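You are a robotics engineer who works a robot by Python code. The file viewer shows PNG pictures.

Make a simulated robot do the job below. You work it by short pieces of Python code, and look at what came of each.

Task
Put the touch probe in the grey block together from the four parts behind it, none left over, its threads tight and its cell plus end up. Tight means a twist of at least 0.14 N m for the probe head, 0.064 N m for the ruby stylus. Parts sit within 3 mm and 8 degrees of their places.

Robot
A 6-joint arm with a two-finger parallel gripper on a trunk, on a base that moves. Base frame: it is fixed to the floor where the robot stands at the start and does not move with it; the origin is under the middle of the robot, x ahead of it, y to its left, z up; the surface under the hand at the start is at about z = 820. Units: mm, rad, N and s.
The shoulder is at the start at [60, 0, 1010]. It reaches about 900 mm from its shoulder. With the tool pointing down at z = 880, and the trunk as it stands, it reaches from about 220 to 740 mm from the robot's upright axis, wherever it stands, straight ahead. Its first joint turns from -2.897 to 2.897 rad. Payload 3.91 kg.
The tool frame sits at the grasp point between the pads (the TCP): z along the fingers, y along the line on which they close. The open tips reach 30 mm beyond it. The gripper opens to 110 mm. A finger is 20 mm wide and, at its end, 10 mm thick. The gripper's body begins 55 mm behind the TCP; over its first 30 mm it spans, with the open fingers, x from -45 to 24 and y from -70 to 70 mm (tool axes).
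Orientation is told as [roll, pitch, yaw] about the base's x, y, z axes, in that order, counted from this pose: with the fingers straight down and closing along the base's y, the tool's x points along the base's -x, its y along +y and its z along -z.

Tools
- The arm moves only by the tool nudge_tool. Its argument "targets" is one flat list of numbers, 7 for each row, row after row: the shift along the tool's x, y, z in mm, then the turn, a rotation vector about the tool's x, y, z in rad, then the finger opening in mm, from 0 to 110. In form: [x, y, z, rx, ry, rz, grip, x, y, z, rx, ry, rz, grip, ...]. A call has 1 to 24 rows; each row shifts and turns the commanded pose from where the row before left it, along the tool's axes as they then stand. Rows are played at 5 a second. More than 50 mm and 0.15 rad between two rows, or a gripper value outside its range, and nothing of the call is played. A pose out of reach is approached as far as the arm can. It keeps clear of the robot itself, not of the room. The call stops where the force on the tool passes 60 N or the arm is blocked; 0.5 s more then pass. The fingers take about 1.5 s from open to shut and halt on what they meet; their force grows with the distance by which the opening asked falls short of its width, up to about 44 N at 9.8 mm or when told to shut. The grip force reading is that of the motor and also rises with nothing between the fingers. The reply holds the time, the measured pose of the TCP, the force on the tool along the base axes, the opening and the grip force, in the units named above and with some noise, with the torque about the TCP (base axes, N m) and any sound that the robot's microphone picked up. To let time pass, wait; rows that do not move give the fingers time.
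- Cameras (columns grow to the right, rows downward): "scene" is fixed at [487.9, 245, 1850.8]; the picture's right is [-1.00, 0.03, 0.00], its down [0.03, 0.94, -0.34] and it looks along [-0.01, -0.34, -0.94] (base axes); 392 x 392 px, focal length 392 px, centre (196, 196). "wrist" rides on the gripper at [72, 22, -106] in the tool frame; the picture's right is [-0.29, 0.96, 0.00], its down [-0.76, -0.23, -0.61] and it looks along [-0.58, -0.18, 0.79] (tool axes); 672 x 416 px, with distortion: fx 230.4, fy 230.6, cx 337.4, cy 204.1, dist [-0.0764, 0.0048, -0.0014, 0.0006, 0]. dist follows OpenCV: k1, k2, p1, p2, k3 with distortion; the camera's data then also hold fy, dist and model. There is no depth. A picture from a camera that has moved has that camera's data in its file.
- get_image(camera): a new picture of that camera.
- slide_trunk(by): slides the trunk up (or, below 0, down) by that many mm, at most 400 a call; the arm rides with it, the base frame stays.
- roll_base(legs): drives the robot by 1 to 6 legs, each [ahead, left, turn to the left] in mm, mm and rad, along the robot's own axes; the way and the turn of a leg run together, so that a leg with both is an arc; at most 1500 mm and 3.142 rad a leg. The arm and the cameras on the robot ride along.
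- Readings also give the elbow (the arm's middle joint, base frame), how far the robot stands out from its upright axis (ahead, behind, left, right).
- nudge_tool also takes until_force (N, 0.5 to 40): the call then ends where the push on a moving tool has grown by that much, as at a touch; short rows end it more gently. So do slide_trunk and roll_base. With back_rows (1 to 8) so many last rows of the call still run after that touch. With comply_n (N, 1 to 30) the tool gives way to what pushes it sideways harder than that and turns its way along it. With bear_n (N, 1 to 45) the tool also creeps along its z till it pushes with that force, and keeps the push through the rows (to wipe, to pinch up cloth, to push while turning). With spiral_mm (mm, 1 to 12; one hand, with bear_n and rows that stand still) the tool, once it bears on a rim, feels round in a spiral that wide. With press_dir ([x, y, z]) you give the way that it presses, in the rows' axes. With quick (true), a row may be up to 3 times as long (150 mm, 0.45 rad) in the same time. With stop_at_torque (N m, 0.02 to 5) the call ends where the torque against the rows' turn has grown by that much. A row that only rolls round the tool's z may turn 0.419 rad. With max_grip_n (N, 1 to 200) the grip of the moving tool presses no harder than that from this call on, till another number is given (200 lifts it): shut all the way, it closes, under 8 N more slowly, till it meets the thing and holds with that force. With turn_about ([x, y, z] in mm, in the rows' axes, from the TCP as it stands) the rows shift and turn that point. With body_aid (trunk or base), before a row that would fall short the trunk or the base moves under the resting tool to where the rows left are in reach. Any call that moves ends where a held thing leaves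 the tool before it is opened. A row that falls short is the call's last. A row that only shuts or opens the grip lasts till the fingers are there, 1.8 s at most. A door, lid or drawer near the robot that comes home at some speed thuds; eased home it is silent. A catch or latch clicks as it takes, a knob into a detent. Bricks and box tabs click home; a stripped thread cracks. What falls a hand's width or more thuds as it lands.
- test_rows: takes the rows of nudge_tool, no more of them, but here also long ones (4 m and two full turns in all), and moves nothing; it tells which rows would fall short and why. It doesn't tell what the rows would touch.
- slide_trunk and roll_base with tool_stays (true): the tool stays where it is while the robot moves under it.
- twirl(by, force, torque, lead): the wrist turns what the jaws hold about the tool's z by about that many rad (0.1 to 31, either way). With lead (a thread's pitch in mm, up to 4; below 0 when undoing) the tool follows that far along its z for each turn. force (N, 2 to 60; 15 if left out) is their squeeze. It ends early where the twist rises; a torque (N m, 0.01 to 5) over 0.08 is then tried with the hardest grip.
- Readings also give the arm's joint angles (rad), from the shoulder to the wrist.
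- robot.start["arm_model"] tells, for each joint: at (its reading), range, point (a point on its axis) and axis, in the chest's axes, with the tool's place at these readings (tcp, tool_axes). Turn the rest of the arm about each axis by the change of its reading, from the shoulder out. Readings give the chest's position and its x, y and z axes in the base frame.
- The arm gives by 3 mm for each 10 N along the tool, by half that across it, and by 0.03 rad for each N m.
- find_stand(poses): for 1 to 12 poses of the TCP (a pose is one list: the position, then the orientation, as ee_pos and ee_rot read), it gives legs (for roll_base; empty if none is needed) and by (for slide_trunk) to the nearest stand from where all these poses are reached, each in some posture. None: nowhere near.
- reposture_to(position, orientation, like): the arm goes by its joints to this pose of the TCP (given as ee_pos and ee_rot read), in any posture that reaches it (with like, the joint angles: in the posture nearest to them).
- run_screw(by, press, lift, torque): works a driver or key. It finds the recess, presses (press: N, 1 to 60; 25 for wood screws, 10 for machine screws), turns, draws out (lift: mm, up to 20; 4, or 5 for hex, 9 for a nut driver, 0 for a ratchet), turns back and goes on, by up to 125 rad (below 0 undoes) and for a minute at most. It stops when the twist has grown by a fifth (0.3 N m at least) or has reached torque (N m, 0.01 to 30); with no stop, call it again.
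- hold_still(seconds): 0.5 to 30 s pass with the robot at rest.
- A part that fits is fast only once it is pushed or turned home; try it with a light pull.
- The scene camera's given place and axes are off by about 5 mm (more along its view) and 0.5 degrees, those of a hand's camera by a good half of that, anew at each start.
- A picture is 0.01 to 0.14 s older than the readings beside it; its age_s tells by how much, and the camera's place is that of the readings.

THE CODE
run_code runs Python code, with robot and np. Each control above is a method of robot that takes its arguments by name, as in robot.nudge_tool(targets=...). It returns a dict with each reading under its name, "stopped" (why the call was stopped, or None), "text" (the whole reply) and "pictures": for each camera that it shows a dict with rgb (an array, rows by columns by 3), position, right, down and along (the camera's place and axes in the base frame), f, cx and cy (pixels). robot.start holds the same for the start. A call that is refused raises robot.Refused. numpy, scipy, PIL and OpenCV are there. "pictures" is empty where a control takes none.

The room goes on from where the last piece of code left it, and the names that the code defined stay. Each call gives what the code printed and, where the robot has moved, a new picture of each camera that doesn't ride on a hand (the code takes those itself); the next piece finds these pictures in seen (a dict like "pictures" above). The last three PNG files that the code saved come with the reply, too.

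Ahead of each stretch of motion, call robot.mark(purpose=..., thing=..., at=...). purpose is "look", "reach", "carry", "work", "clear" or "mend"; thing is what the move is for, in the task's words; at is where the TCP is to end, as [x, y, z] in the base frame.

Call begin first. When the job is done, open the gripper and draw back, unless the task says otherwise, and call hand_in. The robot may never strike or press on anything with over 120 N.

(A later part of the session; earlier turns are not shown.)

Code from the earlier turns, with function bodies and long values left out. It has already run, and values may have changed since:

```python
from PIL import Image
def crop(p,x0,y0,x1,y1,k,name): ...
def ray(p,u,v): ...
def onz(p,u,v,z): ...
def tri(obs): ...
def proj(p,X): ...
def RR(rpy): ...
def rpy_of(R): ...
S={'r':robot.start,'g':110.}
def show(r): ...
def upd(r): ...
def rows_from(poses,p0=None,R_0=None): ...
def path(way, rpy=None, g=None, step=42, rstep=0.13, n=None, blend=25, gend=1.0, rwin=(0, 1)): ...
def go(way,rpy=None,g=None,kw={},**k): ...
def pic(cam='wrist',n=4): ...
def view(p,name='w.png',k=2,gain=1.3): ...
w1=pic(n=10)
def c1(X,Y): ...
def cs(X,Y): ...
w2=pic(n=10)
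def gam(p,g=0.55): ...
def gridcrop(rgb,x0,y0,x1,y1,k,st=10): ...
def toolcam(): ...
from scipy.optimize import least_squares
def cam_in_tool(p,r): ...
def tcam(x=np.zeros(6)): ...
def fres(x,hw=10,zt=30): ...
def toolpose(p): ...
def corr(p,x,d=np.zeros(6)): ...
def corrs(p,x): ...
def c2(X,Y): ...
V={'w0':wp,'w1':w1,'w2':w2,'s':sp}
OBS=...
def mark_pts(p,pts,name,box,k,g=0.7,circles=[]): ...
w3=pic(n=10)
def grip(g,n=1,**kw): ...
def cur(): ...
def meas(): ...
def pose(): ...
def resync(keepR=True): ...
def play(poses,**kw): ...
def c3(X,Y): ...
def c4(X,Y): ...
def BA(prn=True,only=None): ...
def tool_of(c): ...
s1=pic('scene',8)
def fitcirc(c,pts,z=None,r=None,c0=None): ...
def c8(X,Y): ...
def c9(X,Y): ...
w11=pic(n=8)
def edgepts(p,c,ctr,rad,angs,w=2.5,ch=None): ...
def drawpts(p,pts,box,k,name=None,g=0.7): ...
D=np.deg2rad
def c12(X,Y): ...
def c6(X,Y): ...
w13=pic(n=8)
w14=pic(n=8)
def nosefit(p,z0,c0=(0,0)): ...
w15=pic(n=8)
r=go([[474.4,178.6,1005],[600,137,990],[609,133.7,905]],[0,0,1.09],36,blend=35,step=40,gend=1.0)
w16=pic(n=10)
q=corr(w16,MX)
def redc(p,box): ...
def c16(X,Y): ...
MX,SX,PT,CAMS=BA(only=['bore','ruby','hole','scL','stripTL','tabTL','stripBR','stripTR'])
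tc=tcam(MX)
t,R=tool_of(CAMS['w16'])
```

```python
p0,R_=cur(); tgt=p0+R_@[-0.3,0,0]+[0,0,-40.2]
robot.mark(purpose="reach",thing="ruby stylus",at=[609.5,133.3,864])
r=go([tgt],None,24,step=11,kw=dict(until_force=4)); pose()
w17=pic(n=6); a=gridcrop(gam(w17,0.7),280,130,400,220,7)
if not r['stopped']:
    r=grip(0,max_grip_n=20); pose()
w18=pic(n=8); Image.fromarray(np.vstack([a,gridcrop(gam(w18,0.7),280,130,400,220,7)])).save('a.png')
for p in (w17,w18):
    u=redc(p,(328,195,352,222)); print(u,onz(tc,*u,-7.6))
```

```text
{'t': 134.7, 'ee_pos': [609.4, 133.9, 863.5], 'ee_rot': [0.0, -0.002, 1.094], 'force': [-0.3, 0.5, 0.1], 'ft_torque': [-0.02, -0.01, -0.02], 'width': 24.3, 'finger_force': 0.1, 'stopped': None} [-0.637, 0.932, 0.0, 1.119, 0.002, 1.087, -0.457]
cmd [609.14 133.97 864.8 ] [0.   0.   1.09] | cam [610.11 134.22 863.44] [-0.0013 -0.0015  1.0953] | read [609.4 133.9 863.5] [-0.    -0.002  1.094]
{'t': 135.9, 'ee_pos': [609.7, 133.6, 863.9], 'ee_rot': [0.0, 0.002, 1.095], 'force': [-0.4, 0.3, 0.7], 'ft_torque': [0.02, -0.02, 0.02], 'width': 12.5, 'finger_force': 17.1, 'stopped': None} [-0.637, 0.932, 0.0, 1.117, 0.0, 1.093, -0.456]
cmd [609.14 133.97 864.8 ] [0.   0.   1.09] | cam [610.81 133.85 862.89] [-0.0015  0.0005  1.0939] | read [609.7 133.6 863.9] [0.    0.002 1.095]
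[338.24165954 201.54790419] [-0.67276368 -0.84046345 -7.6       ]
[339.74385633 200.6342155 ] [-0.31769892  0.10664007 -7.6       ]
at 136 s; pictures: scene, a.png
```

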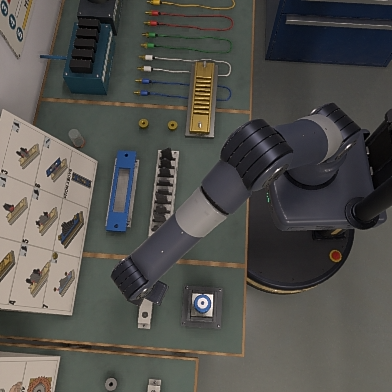

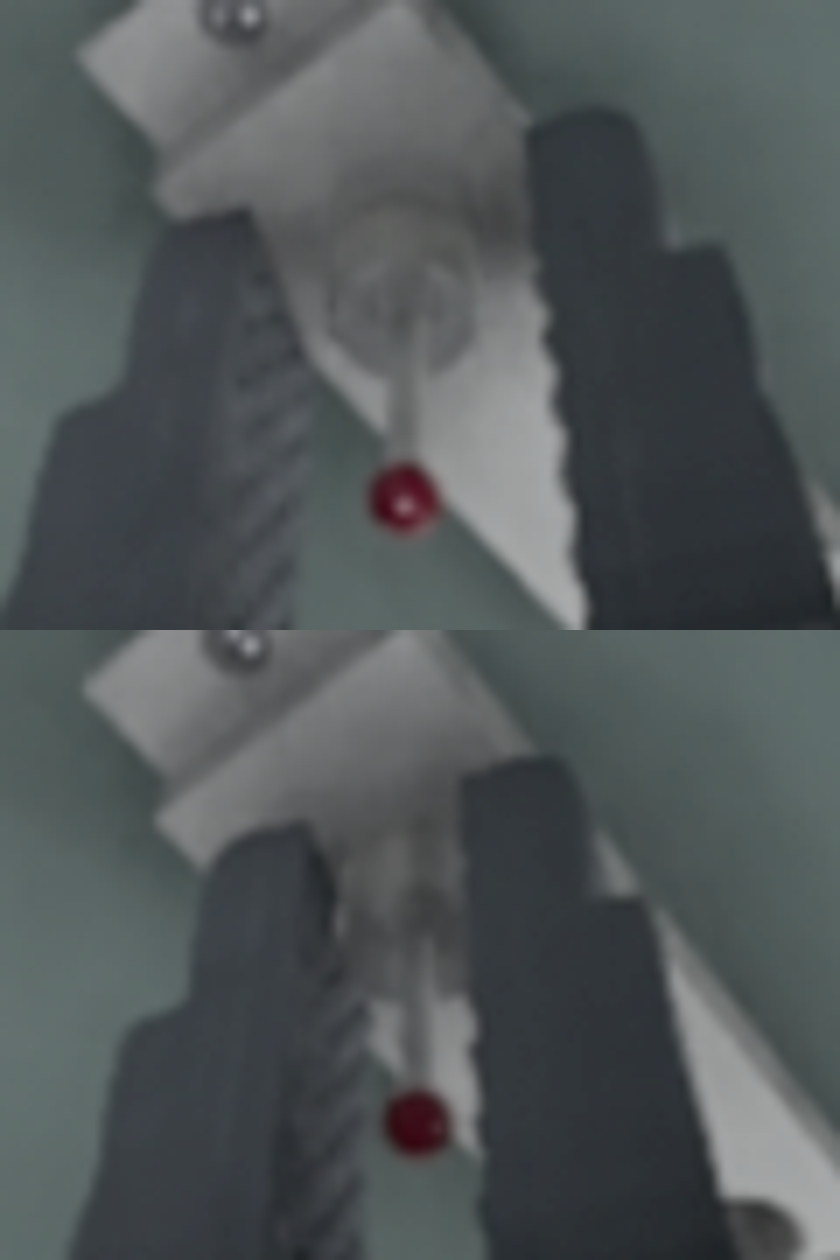

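```python
p0,R_=cur()
robot.mark(purpose="carry",thing="ruby stylus",at=[474.6,179,1000])
P=[(p0+[0,0,d],R_,0) for d in (3,10,22)]
sv=S['cmd']; S['cmd']=(P[-1][0],P[-1][1])
P2=path([[606,135,1020],[480,177,1022],[474.6,179,1000]],[0,0,1.09],0,blend=60,step=38); S['cmd']=sv
r=play(P+P2); pose()
w19=pic(n=10); crop(gam(w19,0.7),285,105,395,215,10,'a.png')
u=redc(w19,(328,190,352,212)); print(u,onz(tc,*u,-7.6))
```

```text
{'t': 138.8, 'ee_pos': [475.2, 179.4, 998.0], 'ee_rot': [0.0, 0.002, 1.095], 'force': [-0.4, 0.8, 0.0], 'ft_torque': [-0.02, -0.06, -0.01], 'width': 12.4, 'finger_force': 21.5, 'stopped': None} [-0.876, 0.592, 0.0, 1.269, 0.0, 1.281, -0.218]
cmd [ 474.6  179.  1000. ] [0.   0.   1.09] | cam [474.2  177.93 998.09] [0.0004 0.0001 1.0948] | read [475.2 179.4 998. ] [0.    0.002 1.095]
[340.27710289 202.36729247] [-1.51918529  0.0500203  -7.6       ]
at 139 s; pictures: scene, a.png
```

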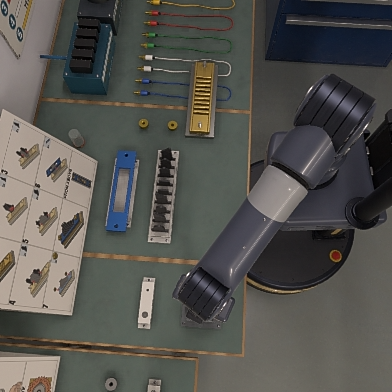

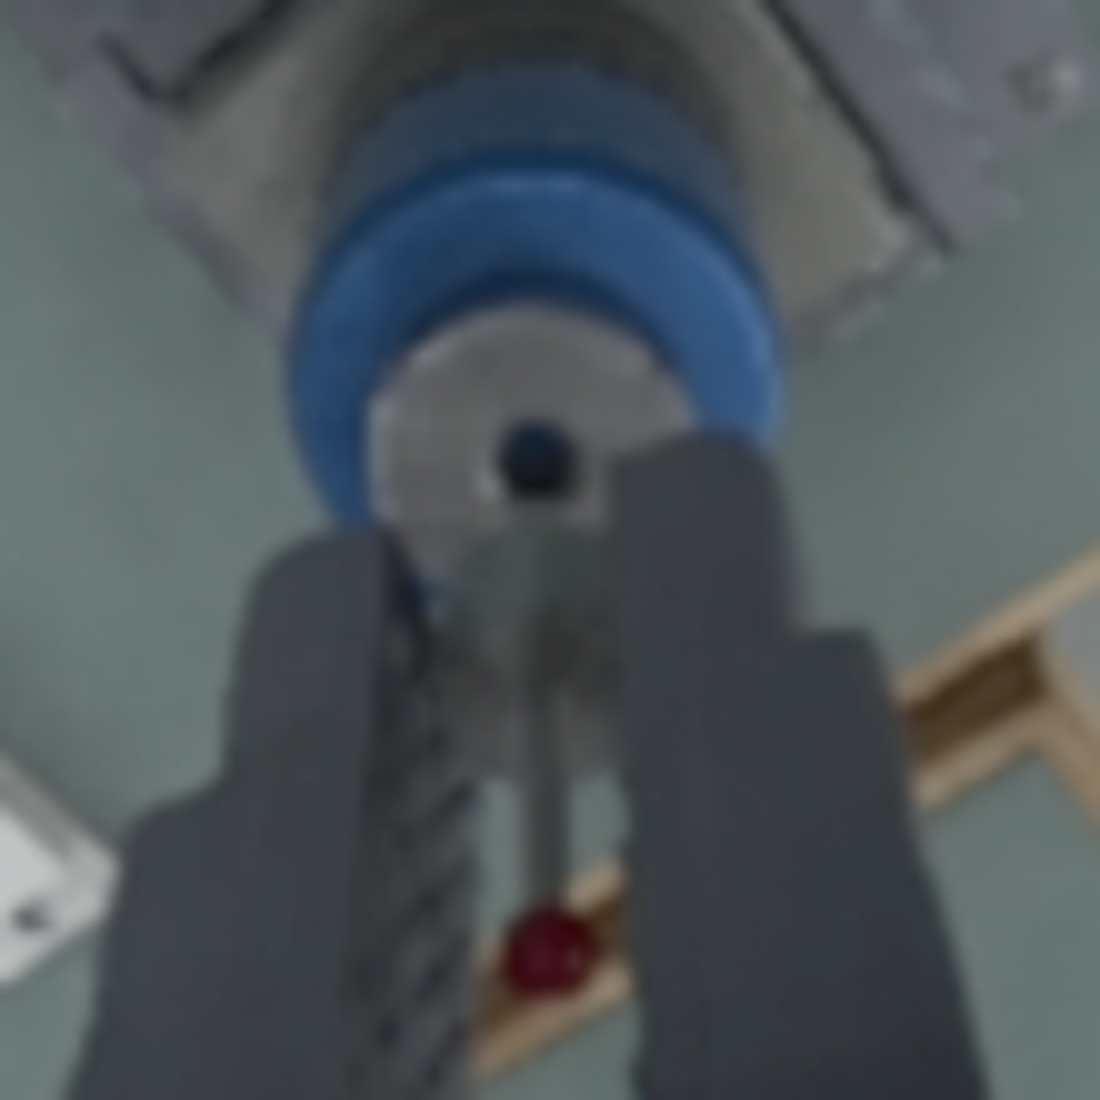

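```python
print('earlier',nosefit(w13,2),nosefit(w14,5),nosefit(w15,6))
zn=50.0
en=edgepts(w19,tc,[0,0,zn],12,D(np.arange(-80,75,7)),w=3,ch=[-1,0,0])
eh=edgepts(w19,tc,[0,0,zn],3,D(np.arange(0,360,20)),w=2.5,ch=[1,1,1])
es=edgepts(w19,tc,[0,0,zn+9.8],19,D(np.r_[np.arange(-95,-55,7),np.arange(85,110,7)]),w=3,ch=[1,0.3,-1.])
for zz in (49,50,51):
    print(zz,fitcirc(tc,en,z=zz,c0=[0,0,zz,12]),fitcirc(tc,eh,z=zz,c0=[0,0,zz,3]),onz(tc,285+53.8,105+46.2,zz).round(2))
print(fitcirc(tc,en,r=12,c0=[0,0,50,12]))
drawpts(w19,en+eh+es,(300,115,380,195),10,'a.png');
print('ruby',onz(tc,340,200.3,-7.8))
print('shank top',fitcirc(tc,[(280+X/7,130+Y/7) for X,Y in [(330,310),(345,350),(375,375),(435,372),(465,340),(472,305),(440,262),(400,253),(355,268)]],z=19,c0=[0,0,19,6.5]))
```

```text
earlier [-0.4  -0.07  2.75] [-0.13  0.35  4.6 ] [ 0.04 -0.53  5.84]
49 (array([ 1.78, -0.15, 49.  , 12.04]), np.float64(0.34)) (array([ 1.9 ,  0.53, 49.  ,  3.16]), np.float64(0.65)) [ 2.01  0.43 49.  ]
50 (array([ 1.33, -0.28, 50.  , 12.12]), np.float64(0.34)) (array([ 1.46,  0.4 , 50.  ,  3.18]), np.float64(0.65)) [ 1.57  0.3  50.  ]
51 (array([ 0.89, -0.42, 51.  , 12.2 ]), np.float64(0.34)) (array([ 1.01,  0.27, 51.  ,  3.2 ]), np.float64(0.65)) [ 1.12  0.17 51.  ]
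(array([ 2.09, -0.05, 48.26, 12.  ]), np.float64(0.33))
ruby [ 0.00099983  0.34257258 -7.8       ]
shank top (array([-0.04, -1.2 , 19.  ,  6.43]), np.float64(0.23))
at 139 s; pictures: a.png
```

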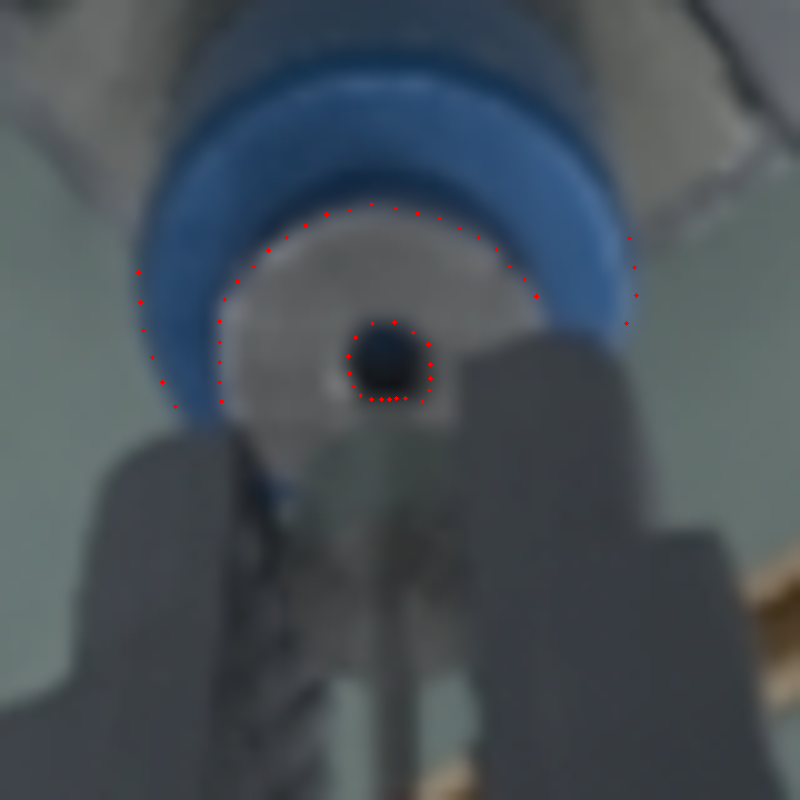

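```python
p0,R_=cur(); d=R_@[1.3,-0.15,0]
robot.mark(purpose="carry",thing="ruby stylus",at=[474.2,177.8,984])
P=[(p0+d*min(1,(i+1)/2)-[0,0,z],R_,0) for i,z in enumerate([3,6,8,9.5,11,12,13,14,15,16,17,18,19])]
AX=(p0+d)[:2].copy(); print(AX)
r=play(P,until_force=2.5); pose()
w20=pic(n=10); crop(gam(w20,0.7),285,105,395,215,10,'a.png')
zn=(S['cmd'][0][2]-947.9); print(zn)
en=edgepts(w20,tc,[0,0,zn],12,D(np.arange(-50,70,7)),w=3,ch=[-1,0,0]); print(fitcirc(tc,en,z=zn,r=12,c0=[0,0,zn,12]))
```

```text
[474.13176306 177.77801221]
{'t': 141.7, 'ee_pos': [474.3, 178.2, 982.8], 'ee_rot': [0.0, 0.002, 1.095], 'force': [1.5, 1.0, -1.0], 'ft_torque': [0.0, 0.01, -0.01], 'width': 12.4, 'finger_force': 21.8, 'stopped': "stopped in row 12: the force on the tool changed by as much as was asked; the commanded pose now lies on the row's line, as far along as the tool got"} [-0.876, 0.606, 0.0, 1.299, 0.0, 1.237, -0.218]
t: 141.7 | stopped in row 12: the force on the tool changed by as much as was asked; the commanded pose now lies on the row's line, as far along as the tool got
cmd [474.52 177.53 982.1 ] [0.   0.   1.09] | cam [474.73 176.85 981.41] [-0.0028  0.0008  1.0937] | read [474.3 178.2 982.8] [0.    0.002 1.095]
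34.20380815542421
(array([ 0.56,  0.38, 34.2 , 12.  ]), np.float64(0.84))
at 142 s; pictures: scene, a.png
```

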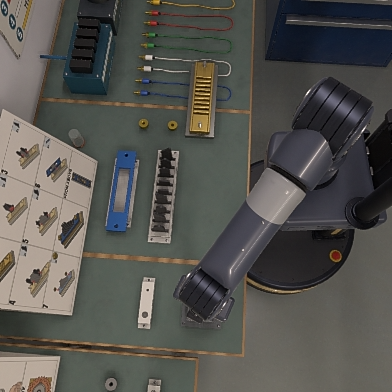

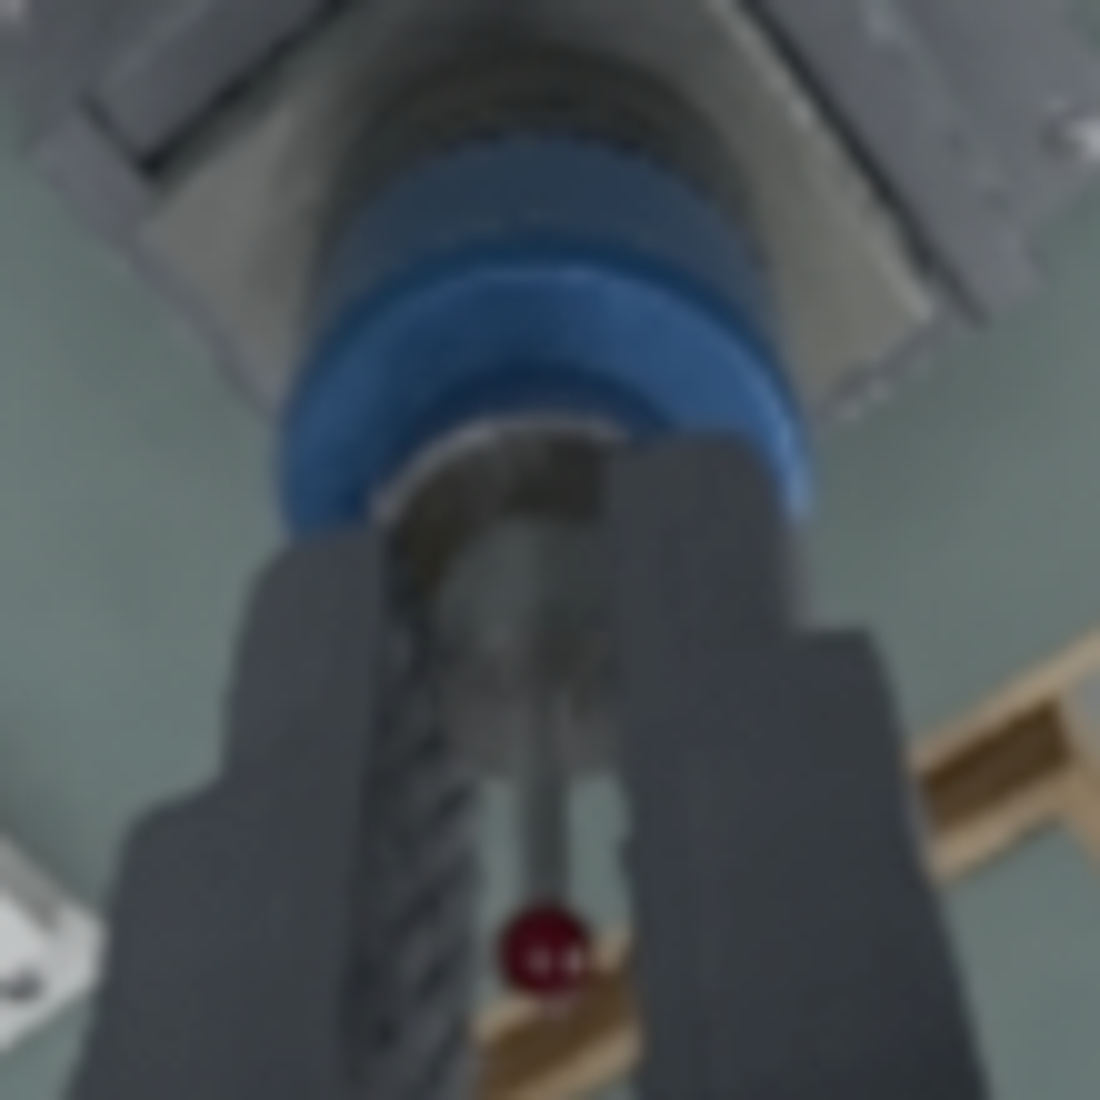

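```python
robot.mark(purpose="work",thing="ruby stylus",at=[474.3,178.2,980])
r=upd(robot.twirl(by=28,force=14,torque=0.1,lead=0.8)); print(r['text'])
resync(keepR=False); pose(); S['g']=r['width']
w21=pic(n=10); crop(gam(w21,0.7),285,105,395,215,10,'a.png')
u=redc(w21,(330,188,350,208)); print(u,onz(tc,*u,-5))
```

```text
t: 211.6
ee_pos: [474.4, 177.3, 981.2]
ee_rot: [-0.002, -0.002, 0.761]
force: [-0.8, -0.3, -0.5]
mean force: [-0.16, -0.1, -0.05]
ft_torque: [0.0, 0.01, 0.01]
width: 21.5
finger_force: 0.0
joint angles: [-0.878, 0.604, 0.0, 1.304, -0.002, 1.229, 0.119]
elbow: [275.5, -62.9, 1324.0]
trunk travel left (down, up): [-450.0, 140.0]
robot x, y, heading: [99.1, -203.3, -0.002]
stands out: [430.0, 296.0, 435.0, 296.0]
chest position: [101.0, -199.2, 1009.8]
chest axes: [[1.0, 0.0001, -0.0004], [-0.0001, 1.0, -0.0013], [0.0004, 0.0013, 1.0]]
fingers rolled: 19.146
strokes: 9
stopped: the twist at the wrist rose to the torque asked for
cmd [473.8  176.9  981.07] [-0.0018 -0.0038  0.7602] | cam [473.2  176.5  980.94] [-0.0016 -0.0055  0.7595] | read [474.4 177.3 981.2] [-0.002 -0.002  0.761]
[338.39940476 198.76845238] [-0.7615794  -0.77527511 -5.        ]
at 212 s; pictures: scene, a.png
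```

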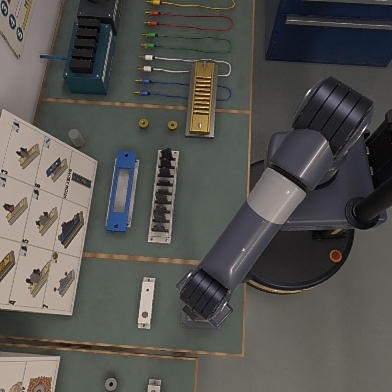

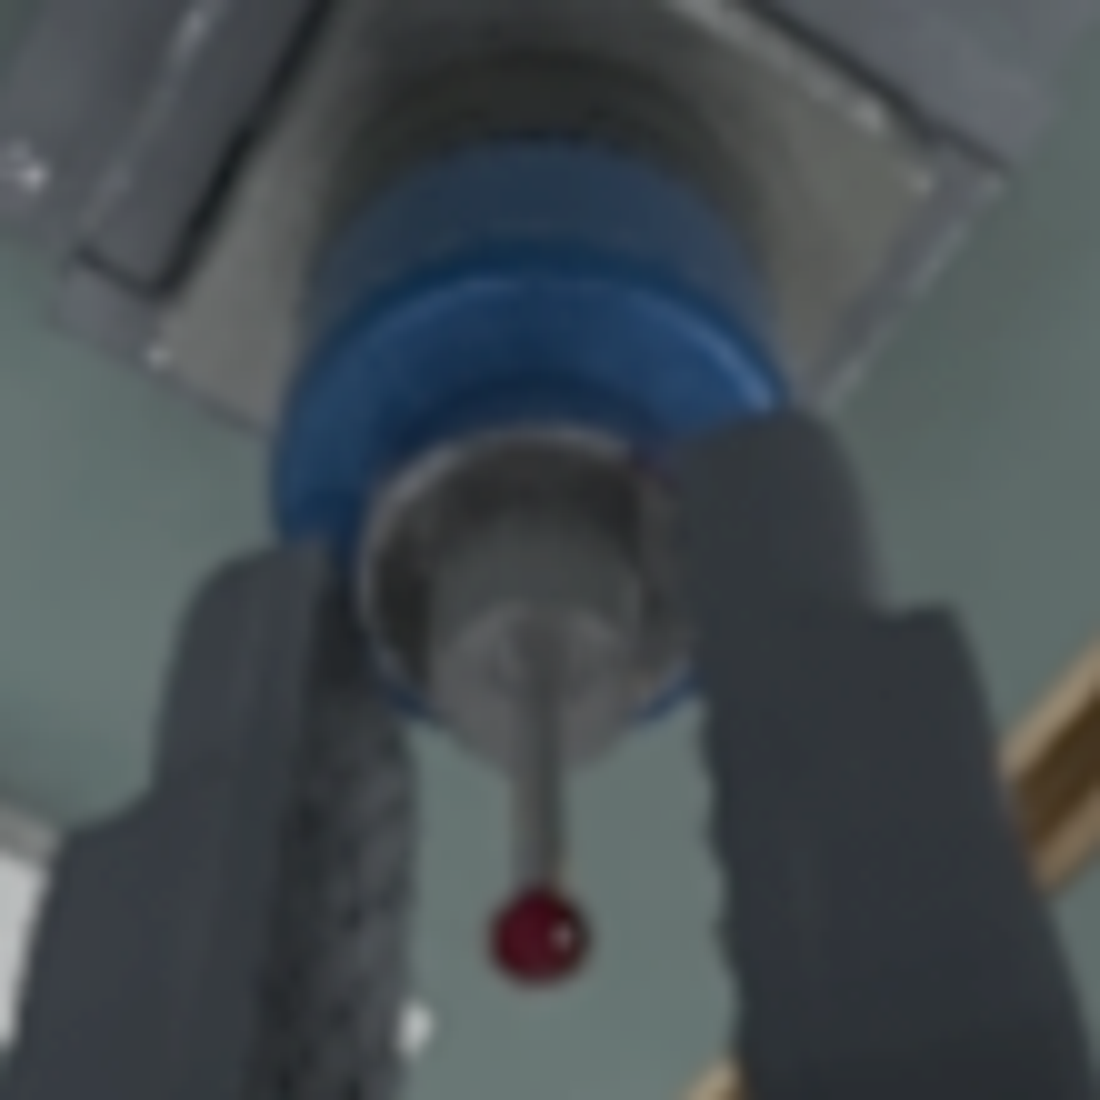

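```python
S['cmd']=(np.array([474.2,177.5,981.1]),RR([-0.0018,-0.003,0.7605]))
s3=pic('scene',6); sc=corrs(s3,SX); crop(gam(s3,0.8),55,110,135,180,10,'b.png')
print('scene diff near cap',np.abs(s3['rgb'][125:150,64:88].astype(float)-s1['rgb'][125:150,64:88]).mean())
p0,R_=cur()
robot.mark(purpose="clear",thing="ruby stylus",at=[474.2,177.5,1030])
P=[(p0+[0,0,d],R_,g) for d,g in ((5,26),(18,30),(38,34))]
sv=S['cmd']; S['cmd']=(P[-1][0],P[-1][1]); S['g']=34
P2=path([[474.2,177.5,1075],[725,-292,1040],[810.5,-292,925]],[0,0,1.38],50,blend=60,step=46,rwin=(0.1,0.7)); S['cmd']=sv
print(len(P2),robot.test_rows(targets=rows_from(P+P2)[:7*24])['text'])
print(robot.test_rows(targets=rows_from([(np.array([810.5,-292,925]),RR([0,0,1.38]),50),(np.array([810.5,-292,878]),RR([0,0,1.38]),50),(np.array([800,-292,960]),RR([0,0,1.38]),50)]))['text'])
print(np.array([p[0] for p in P+P2]).round())
```

```text
scene diff near cap 0.4444444444444444
17 every row is in reach
every row is in reach
[[ 474.  178.  986.]
 [ 474.  178.  999.]
 [ 474.  178. 1019.]
 [ 474.  178. 1037.]
 [ 479.  168. 1070.]
 [ 501.  128. 1071.]
 [ 522.   87. 1068.]
 [ 544.   47. 1065.]
 [ 565.    7. 1062.]
 [ 587.  -34. 1059.]
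 [ 609.  -74. 1056.]
 [ 630. -115. 1053.]
 [ 652. -155. 1050.]
 [ 673. -195. 1047.]
 [ 695. -236. 1044.]
 [ 720. -272. 1034.]
 [ 750. -291. 1006.]
 [ 778. -292.  969.]
 [ 800. -292.  940.]
 [ 810. -292.  925.]]
at 212 s; pictures: scene, b.png
```

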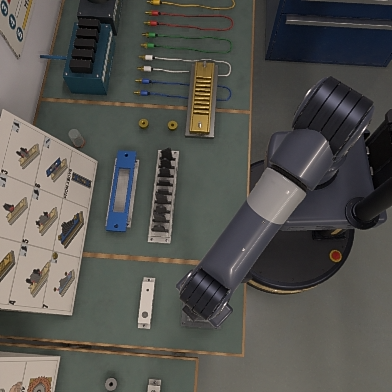

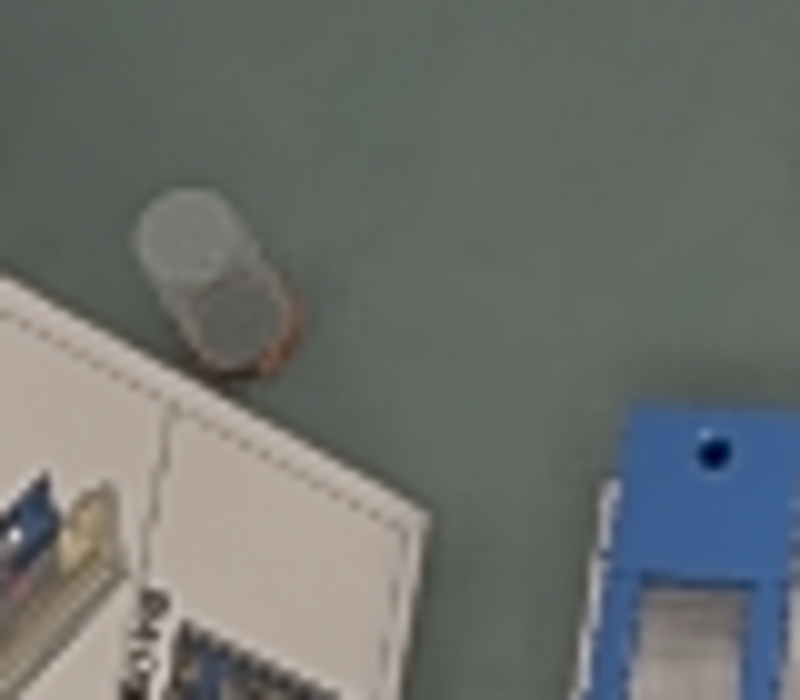

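```python
sv=S['cmd']; S['cmd']=(P[-1][0],P[-1][1]); S['g']=34
P2=path([[474.2,177.5,1075],[725,-298,1040],[809,-298,920]],[0,0,1.38],54,blend=60,step=46,rwin=(0.1,0.7)); S['cmd']=sv
robot.mark(purpose="reach",thing="clear guard cap",at=[809,-298,920])
r=play(P+P2); pose()
w22=pic(n=10); view(w22); q=corr(w22,MX)
mark_pts(q,[[811,-291.5,875]],'a.png',(270,100,410,230),8,circles=[([811,-291.5,820],16),([811,-291.5,875],14)]);
```

```text
{'t': 216.9, 'ee_pos': [807.2, -297.3, 916.5], 'ee_rot': [0.0, -0.008, 1.373], 'force': [-0.8, -0.5, -0.5], 'ft_torque': [0.0, 0.01, 0.02], 'width': 53.5, 'finger_force': 0.1, 'stopped': None} [0.152, 1.157, 0.0, 0.504, 0.009, 1.48, -1.527]
cmd [ 809. -298.  920.] [0.   0.   1.38] | cam [ 808.4  -298.89  917.12] [-0.0001 -0.0085  1.3745] | read [ 807.2 -297.3  916.5] [ 0.    -0.008  1.373]
at 217 s; pictures: scene, w.png, a.png
```

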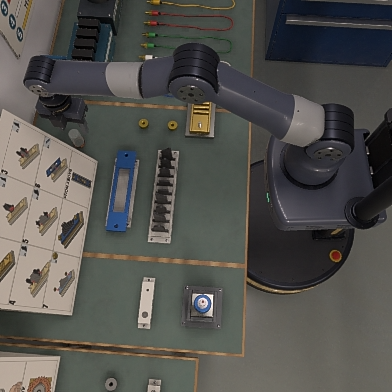

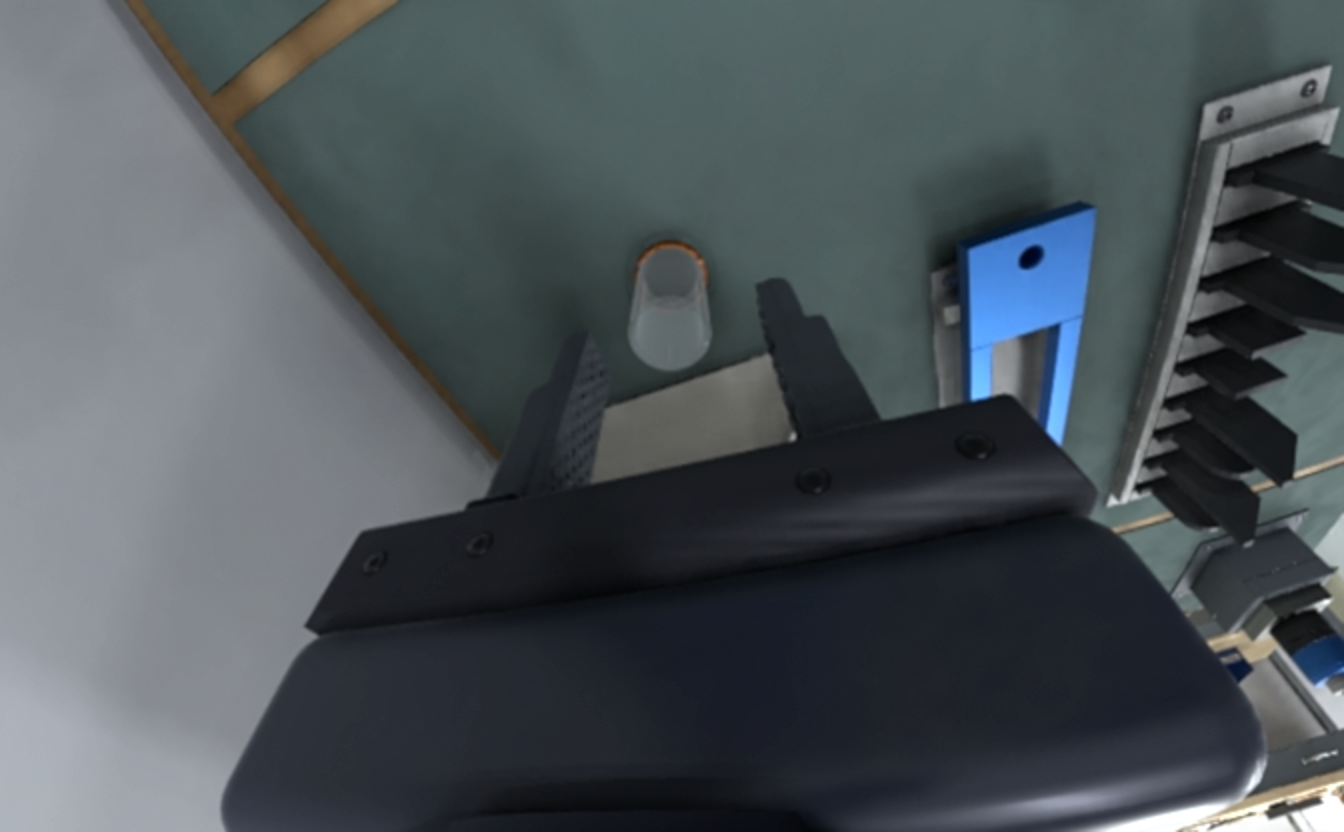

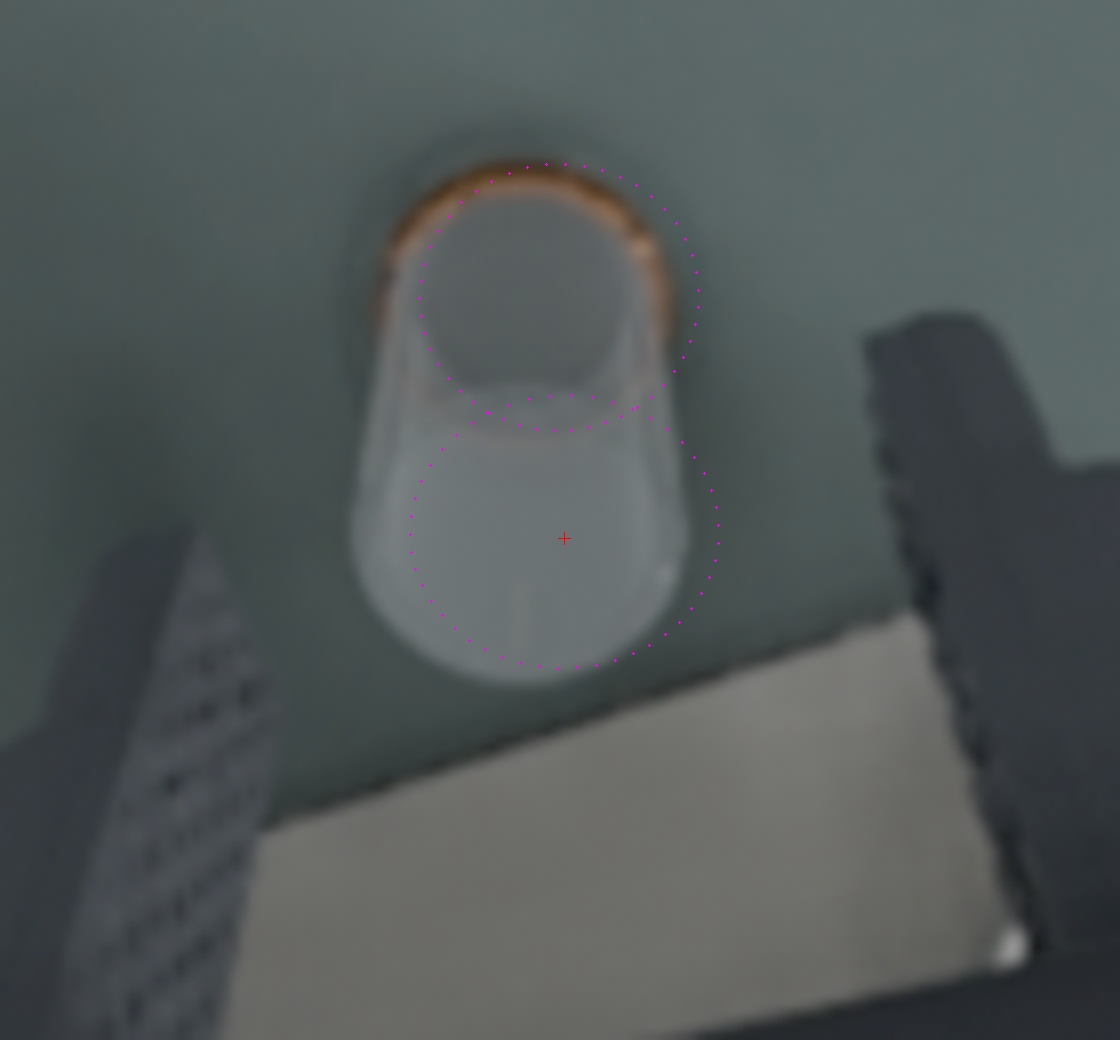

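```python
def c22(X,Y): return (270+X/8,100+Y/8)
print('wall foot',[onz(q,*c22(*a),820).round(1) for a in [(260,830),(900,615)]],'bench back',[onz(q,u/2,v/2,820).round() for u,v in [(490,460),(215,115)]])
t,R=tool_of(q); print(t,rpy_of(R))
ring=[c22(*a) for a in [(388,255),(410,213),(455,175),(520,158),(580,170),(625,200),(660,250)]]
top=[c22(*a) for a in [(352,530),(360,580),(390,635),(450,675),(520,688),(590,672),(650,628),(680,575),(688,525)]]
inner=[c22(*a) for a in [(420,300),(430,240),(470,205),(525,195),(580,210),(620,250),(627,300),(600,365),(450,370)]]
def res(x):
    out=[]
    for pts,z,r_ in ((ring,820.3,x[2]),(top,x[3],x[4]),(inner,820.3,x[5])):
        out+=[np.linalg.norm(onz(q,u,v,z)[:2]-x[:2])-r_ for u,v in pts]
    return out
o=least_squares(res,[813,-292,16,875,14,12]); print(o.x.round(2),np.abs(o.fun).max().round(2)); cap=o.x
print('in tool',R.T@(np.array([cap[0],cap[1],850])-t))
```

```text
wall foot [array([ 883.7, -243.2,  820. ]), array([ 791.8, -233.9,  820. ])] bench back [array([ 971., -242.,  820.]), array([ 943., -446.,  820.])]
[ 808.40438178 -298.89395951  917.11786505] [-0.00009393 -0.00849968  1.37451255]
[ 814.31 -293.99   16.12  877.81   14.94   12.15] 0.34
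in tool [-5.38799654 -4.83468794 67.16654131]
at 217 s; pictures: none, as the robot has not moved
```

```python
p0,R_=cur(); tgt=p0+[5.9,4.9,-37]
robot.mark(purpose="reach",thing="clear guard cap",at=[814.3,-294,880])
r=go([p0+[5.9,4.9,-12],tgt],[0,0.007,1.387],42,step=10,blend=6,rwin=(0,0.4),kw=dict(until_force=4)); pose()
w23=pic(n=6); a=gridcrop(gam(w23,0.7),270,110,410,240,5)
print(fitcirc(tc,edgepts(w23,tc,[0,0,2.5],15,D(np.arange(110,260,10)),w=4,ch=[-1,-1,-1]),z=2.5,r=15,c0=[0,0,2.5,15]))
Image.fromarray(a).save('a.png')
```

```text
{'t': 219.2, 'ee_pos': [813.6, -293.5, 880.8], 'ee_rot': [0.004, 0.001, 1.38], 'force': [1.0, 0.2, 0.1], 'ft_torque': [-0.03, -0.01, -0.01], 'width': 42.2, 'finger_force': 0.1, 'stopped': None} [0.143, 1.215, 0.0, 0.503, 0.0, 1.428, -1.522]
cmd [ 814.9 -293.1  883. ] [0.    0.007 1.387] | cam [ 811.03 -294.19  879.91] [ 0.0044 -0.0014  1.3814] | read [ 813.6 -293.5  880.8] [0.004 0.001 1.38 ]
(array([-0.12, -0.33,  2.5 , 15.  ]), np.float64(1.1))
at 219 s; pictures: scene, a.png
```

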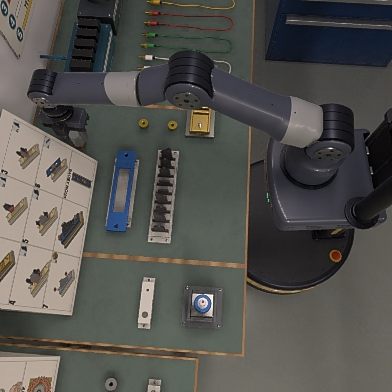

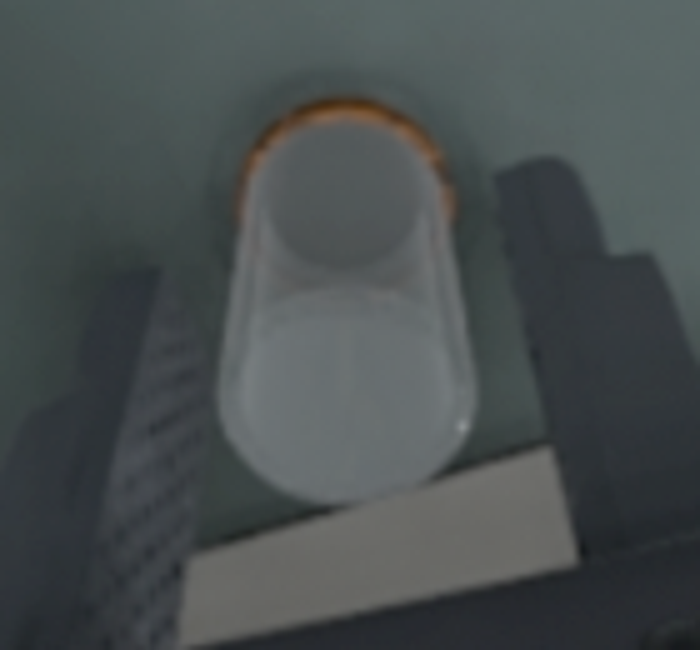

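```python
r=grip(0,max_grip_n=25)
w24=pic(n=8)
if 26<r['width']<32:
    p0,R_=cur()
    robot.mark(purpose="carry",thing="clear guard cap",at=[474.3,178,1058])
    P=path([p0+[-3,-1,28],[740,-298,1000],[500,135,1095],[474.5,178.5,1078],[474.5,178.5,1060]],[0,0,1.09],0,blend=50,step=44,rwin=(0.3,0.9))
    print(np.array([p[0] for p in P]).round())
    r=play(P); pose()
    w25=pic(n=10); view(w25)
    Image.fromarray(np.hstack([gridcrop(gam(w24,0.7),290,90,390,230,7),gridcrop(gam(w25,0.7),290,90,390,230,7)])).save('a.png')
```

```text
{'t': 220.6, 'ee_pos': [814.1, -293.0, 881.3], 'ee_rot': [0.001, 0.002, 1.383], 'force': [-1.3, 0.1, 1.9], 'ft_torque': [0.01, 0.01, 0.04], 'width': 28.9, 'finger_force': 25.1, 'stopped': None} [0.141, 1.213, 0.0, 0.503, 0.0, 1.424, -1.522]
[[ 813. -294.  900.]
 [ 797. -295.  930.]
 [ 770. -296.  963.]
 [ 742. -287.  993.]
 [ 717. -256. 1009.]
 [ 696. -219. 1017.]
 [ 676. -182. 1025.]
 [ 656. -146. 1033.]
 [ 635. -109. 1042.]
 [ 615.  -72. 1050.]
 [ 594.  -35. 1058.]
 [ 574.    2. 1066.]
 [ 553.   39. 1074.]
 [ 533.   75. 1082.]
 [ 513.  112. 1090.]
 [ 492.  149. 1089.]
 [ 476.  177. 1077.]
 [ 474.  178. 1060.]]
{'t': 225.2, 'ee_pos': [472.6, 178.8, 1060.9], 'ee_rot': [0.0, -0.006, 1.088], 'force': [-0.3, -1.3, -1.5], 'ft_torque': [0.01, 0.01, 0.01], 'width': 28.9, 'finger_force': 25.0, 'stopped': None} [-0.876, 0.536, 0.0, 1.161, 0.003, 1.438, -0.209]
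cmd [ 474.5  178.5 1060. ] [0.   0.   1.09] | cam [ 472.85  178.72 1060.55] [ 0.0008 -0.0079  1.0857] | read [ 472.6  178.8 1060.9] [ 0.    -0.006  1.088]
at 225 s; pictures: scene, w.png, a.png
```

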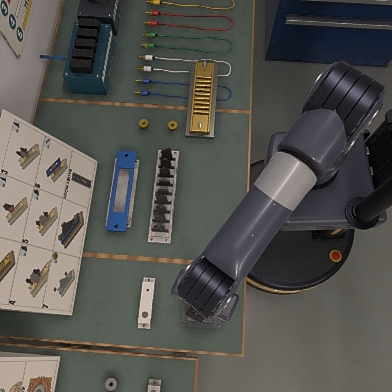

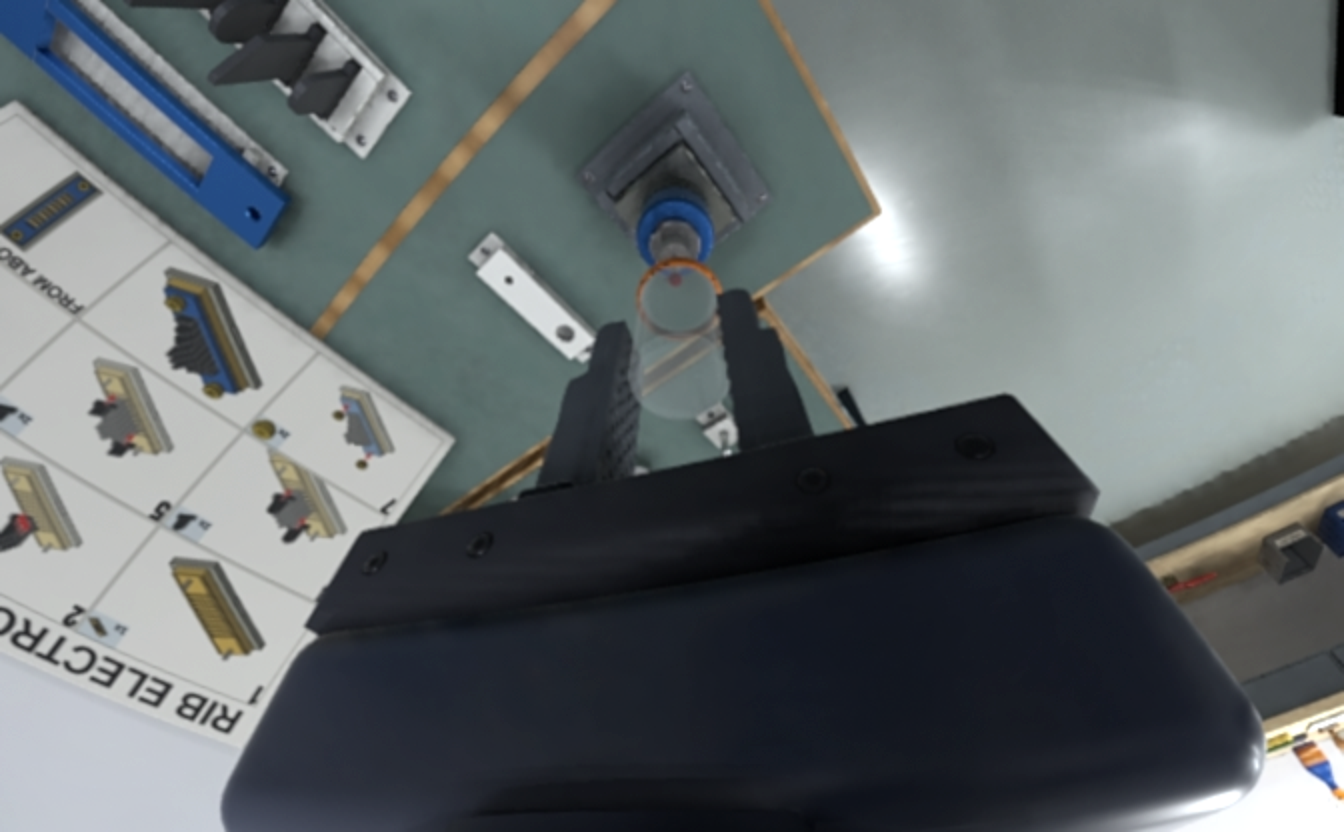

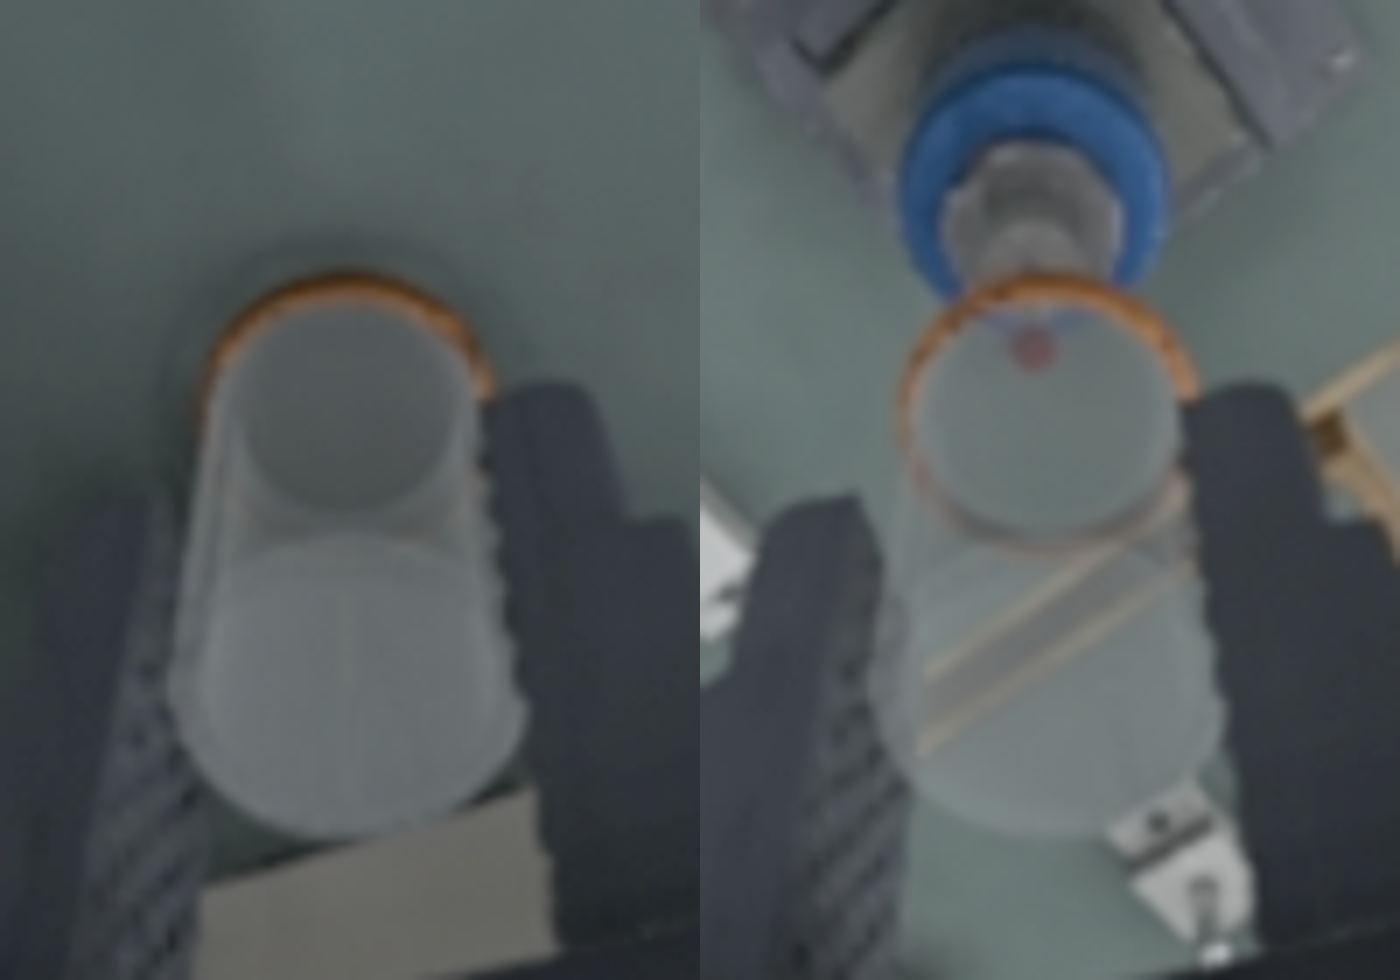

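```python
zc=60.6
er=edgepts(w24,tc,[0,0,zc],16.1,D(np.arange(-70,80,8)),w=3,ch=[-1,0,1])
print('ring',fitcirc(tc,er,z=zc,c0=[0,0,zc,16]))
ei=edgepts(w24,tc,[0,0,zc],12.1,D(np.arange(100,270,10)),w=2.5,ch=[1,1,1])
print('inner',fitcirc(tc,ei,z=zc,c0=[0,0,zc,12]))
zn=1060.7-947.9
en=edgepts(w25,tc,[0,-1.5,zn],12,D(np.arange(-110,130,10)),w=3,ch=[-1,0,0])
print('nose',fitcirc(tc,en,z=zn,c0=[0,0,zn,12]))
es=edgepts(w25,tc,[0,-1.5,zn+10],19,D(np.r_[np.arange(-130,-60,8),np.arange(90,150,8)]),w=3,ch=[1,0.3,-1.])
print('shoulder',fitcirc(tc,es,z=zn+11,c0=[0,0,zn,19]))
print('ruby',onz(tc,290+334/7,90+349/7,zn-39.4))
Image.fromarray(np.hstack([drawpts(w24,er+ei,(305,90,375,180),9),drawpts(w25,en+es,(305,90,375,180),9)])).save('a.png')
```

```text
ring (array([-3.24, -0.36, 60.6 , 17.19]), np.float64(0.14))
inner (array([-1.62, -0.04, 60.6 , 12.18]), np.float64(0.31))
nose (array([  1.36,  -0.84, 112.8 ,  12.23]), np.float64(0.77))
shoulder (array([  1.01,  -1.  , 112.8 ,  18.78]), np.float64(3.03))
ruby [ 1.01300178 -0.72714414 73.4       ]
at 225 s; pictures: a.png
```

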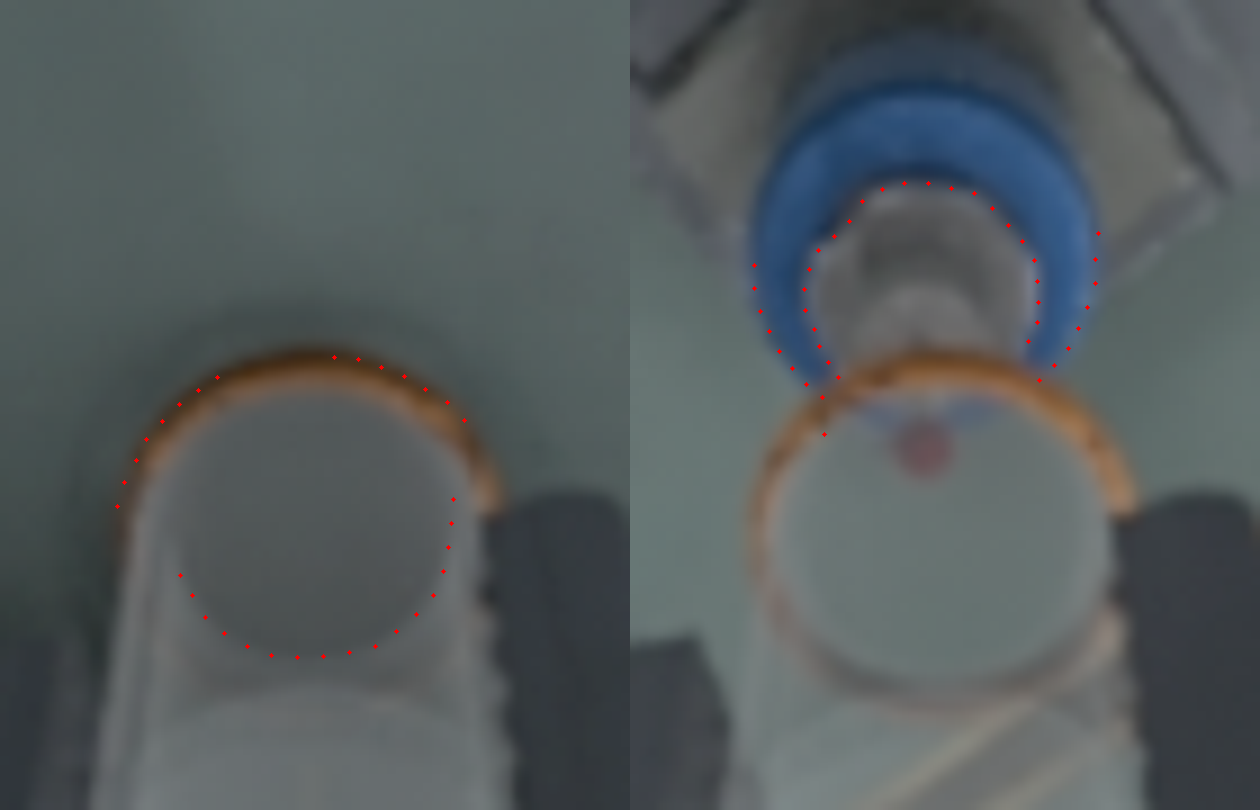

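```python
ring=[(305+X/9,90+Y/9) for X,Y in [(120,510),(135,450),(175,395),(240,358),(310,348),(380,360),(445,400),(490,455),(508,505)]]
print(fitcirc(tc,ring,z=60.6,c0=[0,0,60,16]))
p0,R_=cur(); Ra=RR([0.0004,-0.0065,1.087])
d=Ra@[1.2,-0.8,112.8]-RR([0,0,1.087])@[-0.9,0,0]; print(d)
tgt=p0+[d[0],d[1],-48]
robot.mark(purpose="carry",thing="clear guard cap",at=[474.2,177.6,1012])
r=go([p0+[d[0],d[1],-14],tgt],[0,0.0065,1.09],0,step=10,blend=6,rwin=(0,0.35),kw=dict(until_force=3)); pose()
w26=pic(n=10); crop(gam(w26,0.7),295,90,385,180,12,'a.png')
```

```text
(array([-2.24, -0.18, 60.  , 16.87]), np.float64(0.27))
[   0.03249915   -1.56104742 -112.80572802]
{'t': 227.6, 'ee_pos': [472.3, 176.8, 1012.4], 'ee_rot': [-0.002, 0.005, 1.087], 'force': [0.2, -0.1, -0.6], 'ft_torque': [0.04, -0.01, -0.01], 'width': 28.9, 'finger_force': 25.0, 'stopped': None} [-0.878, 0.572, 0.0, 1.255, -0.003, 1.316, -0.206]
cmd [ 474.53  176.94 1012.  ] [0.     0.0065 1.09  ] | cam [ 472.47  175.6  1011.2 ] [-0.0039  0.0012  1.087 ] | read [ 472.3  176.8 1012.4] [-0.002  0.005  1.087]
at 228 s; pictures: scene, a.png
```

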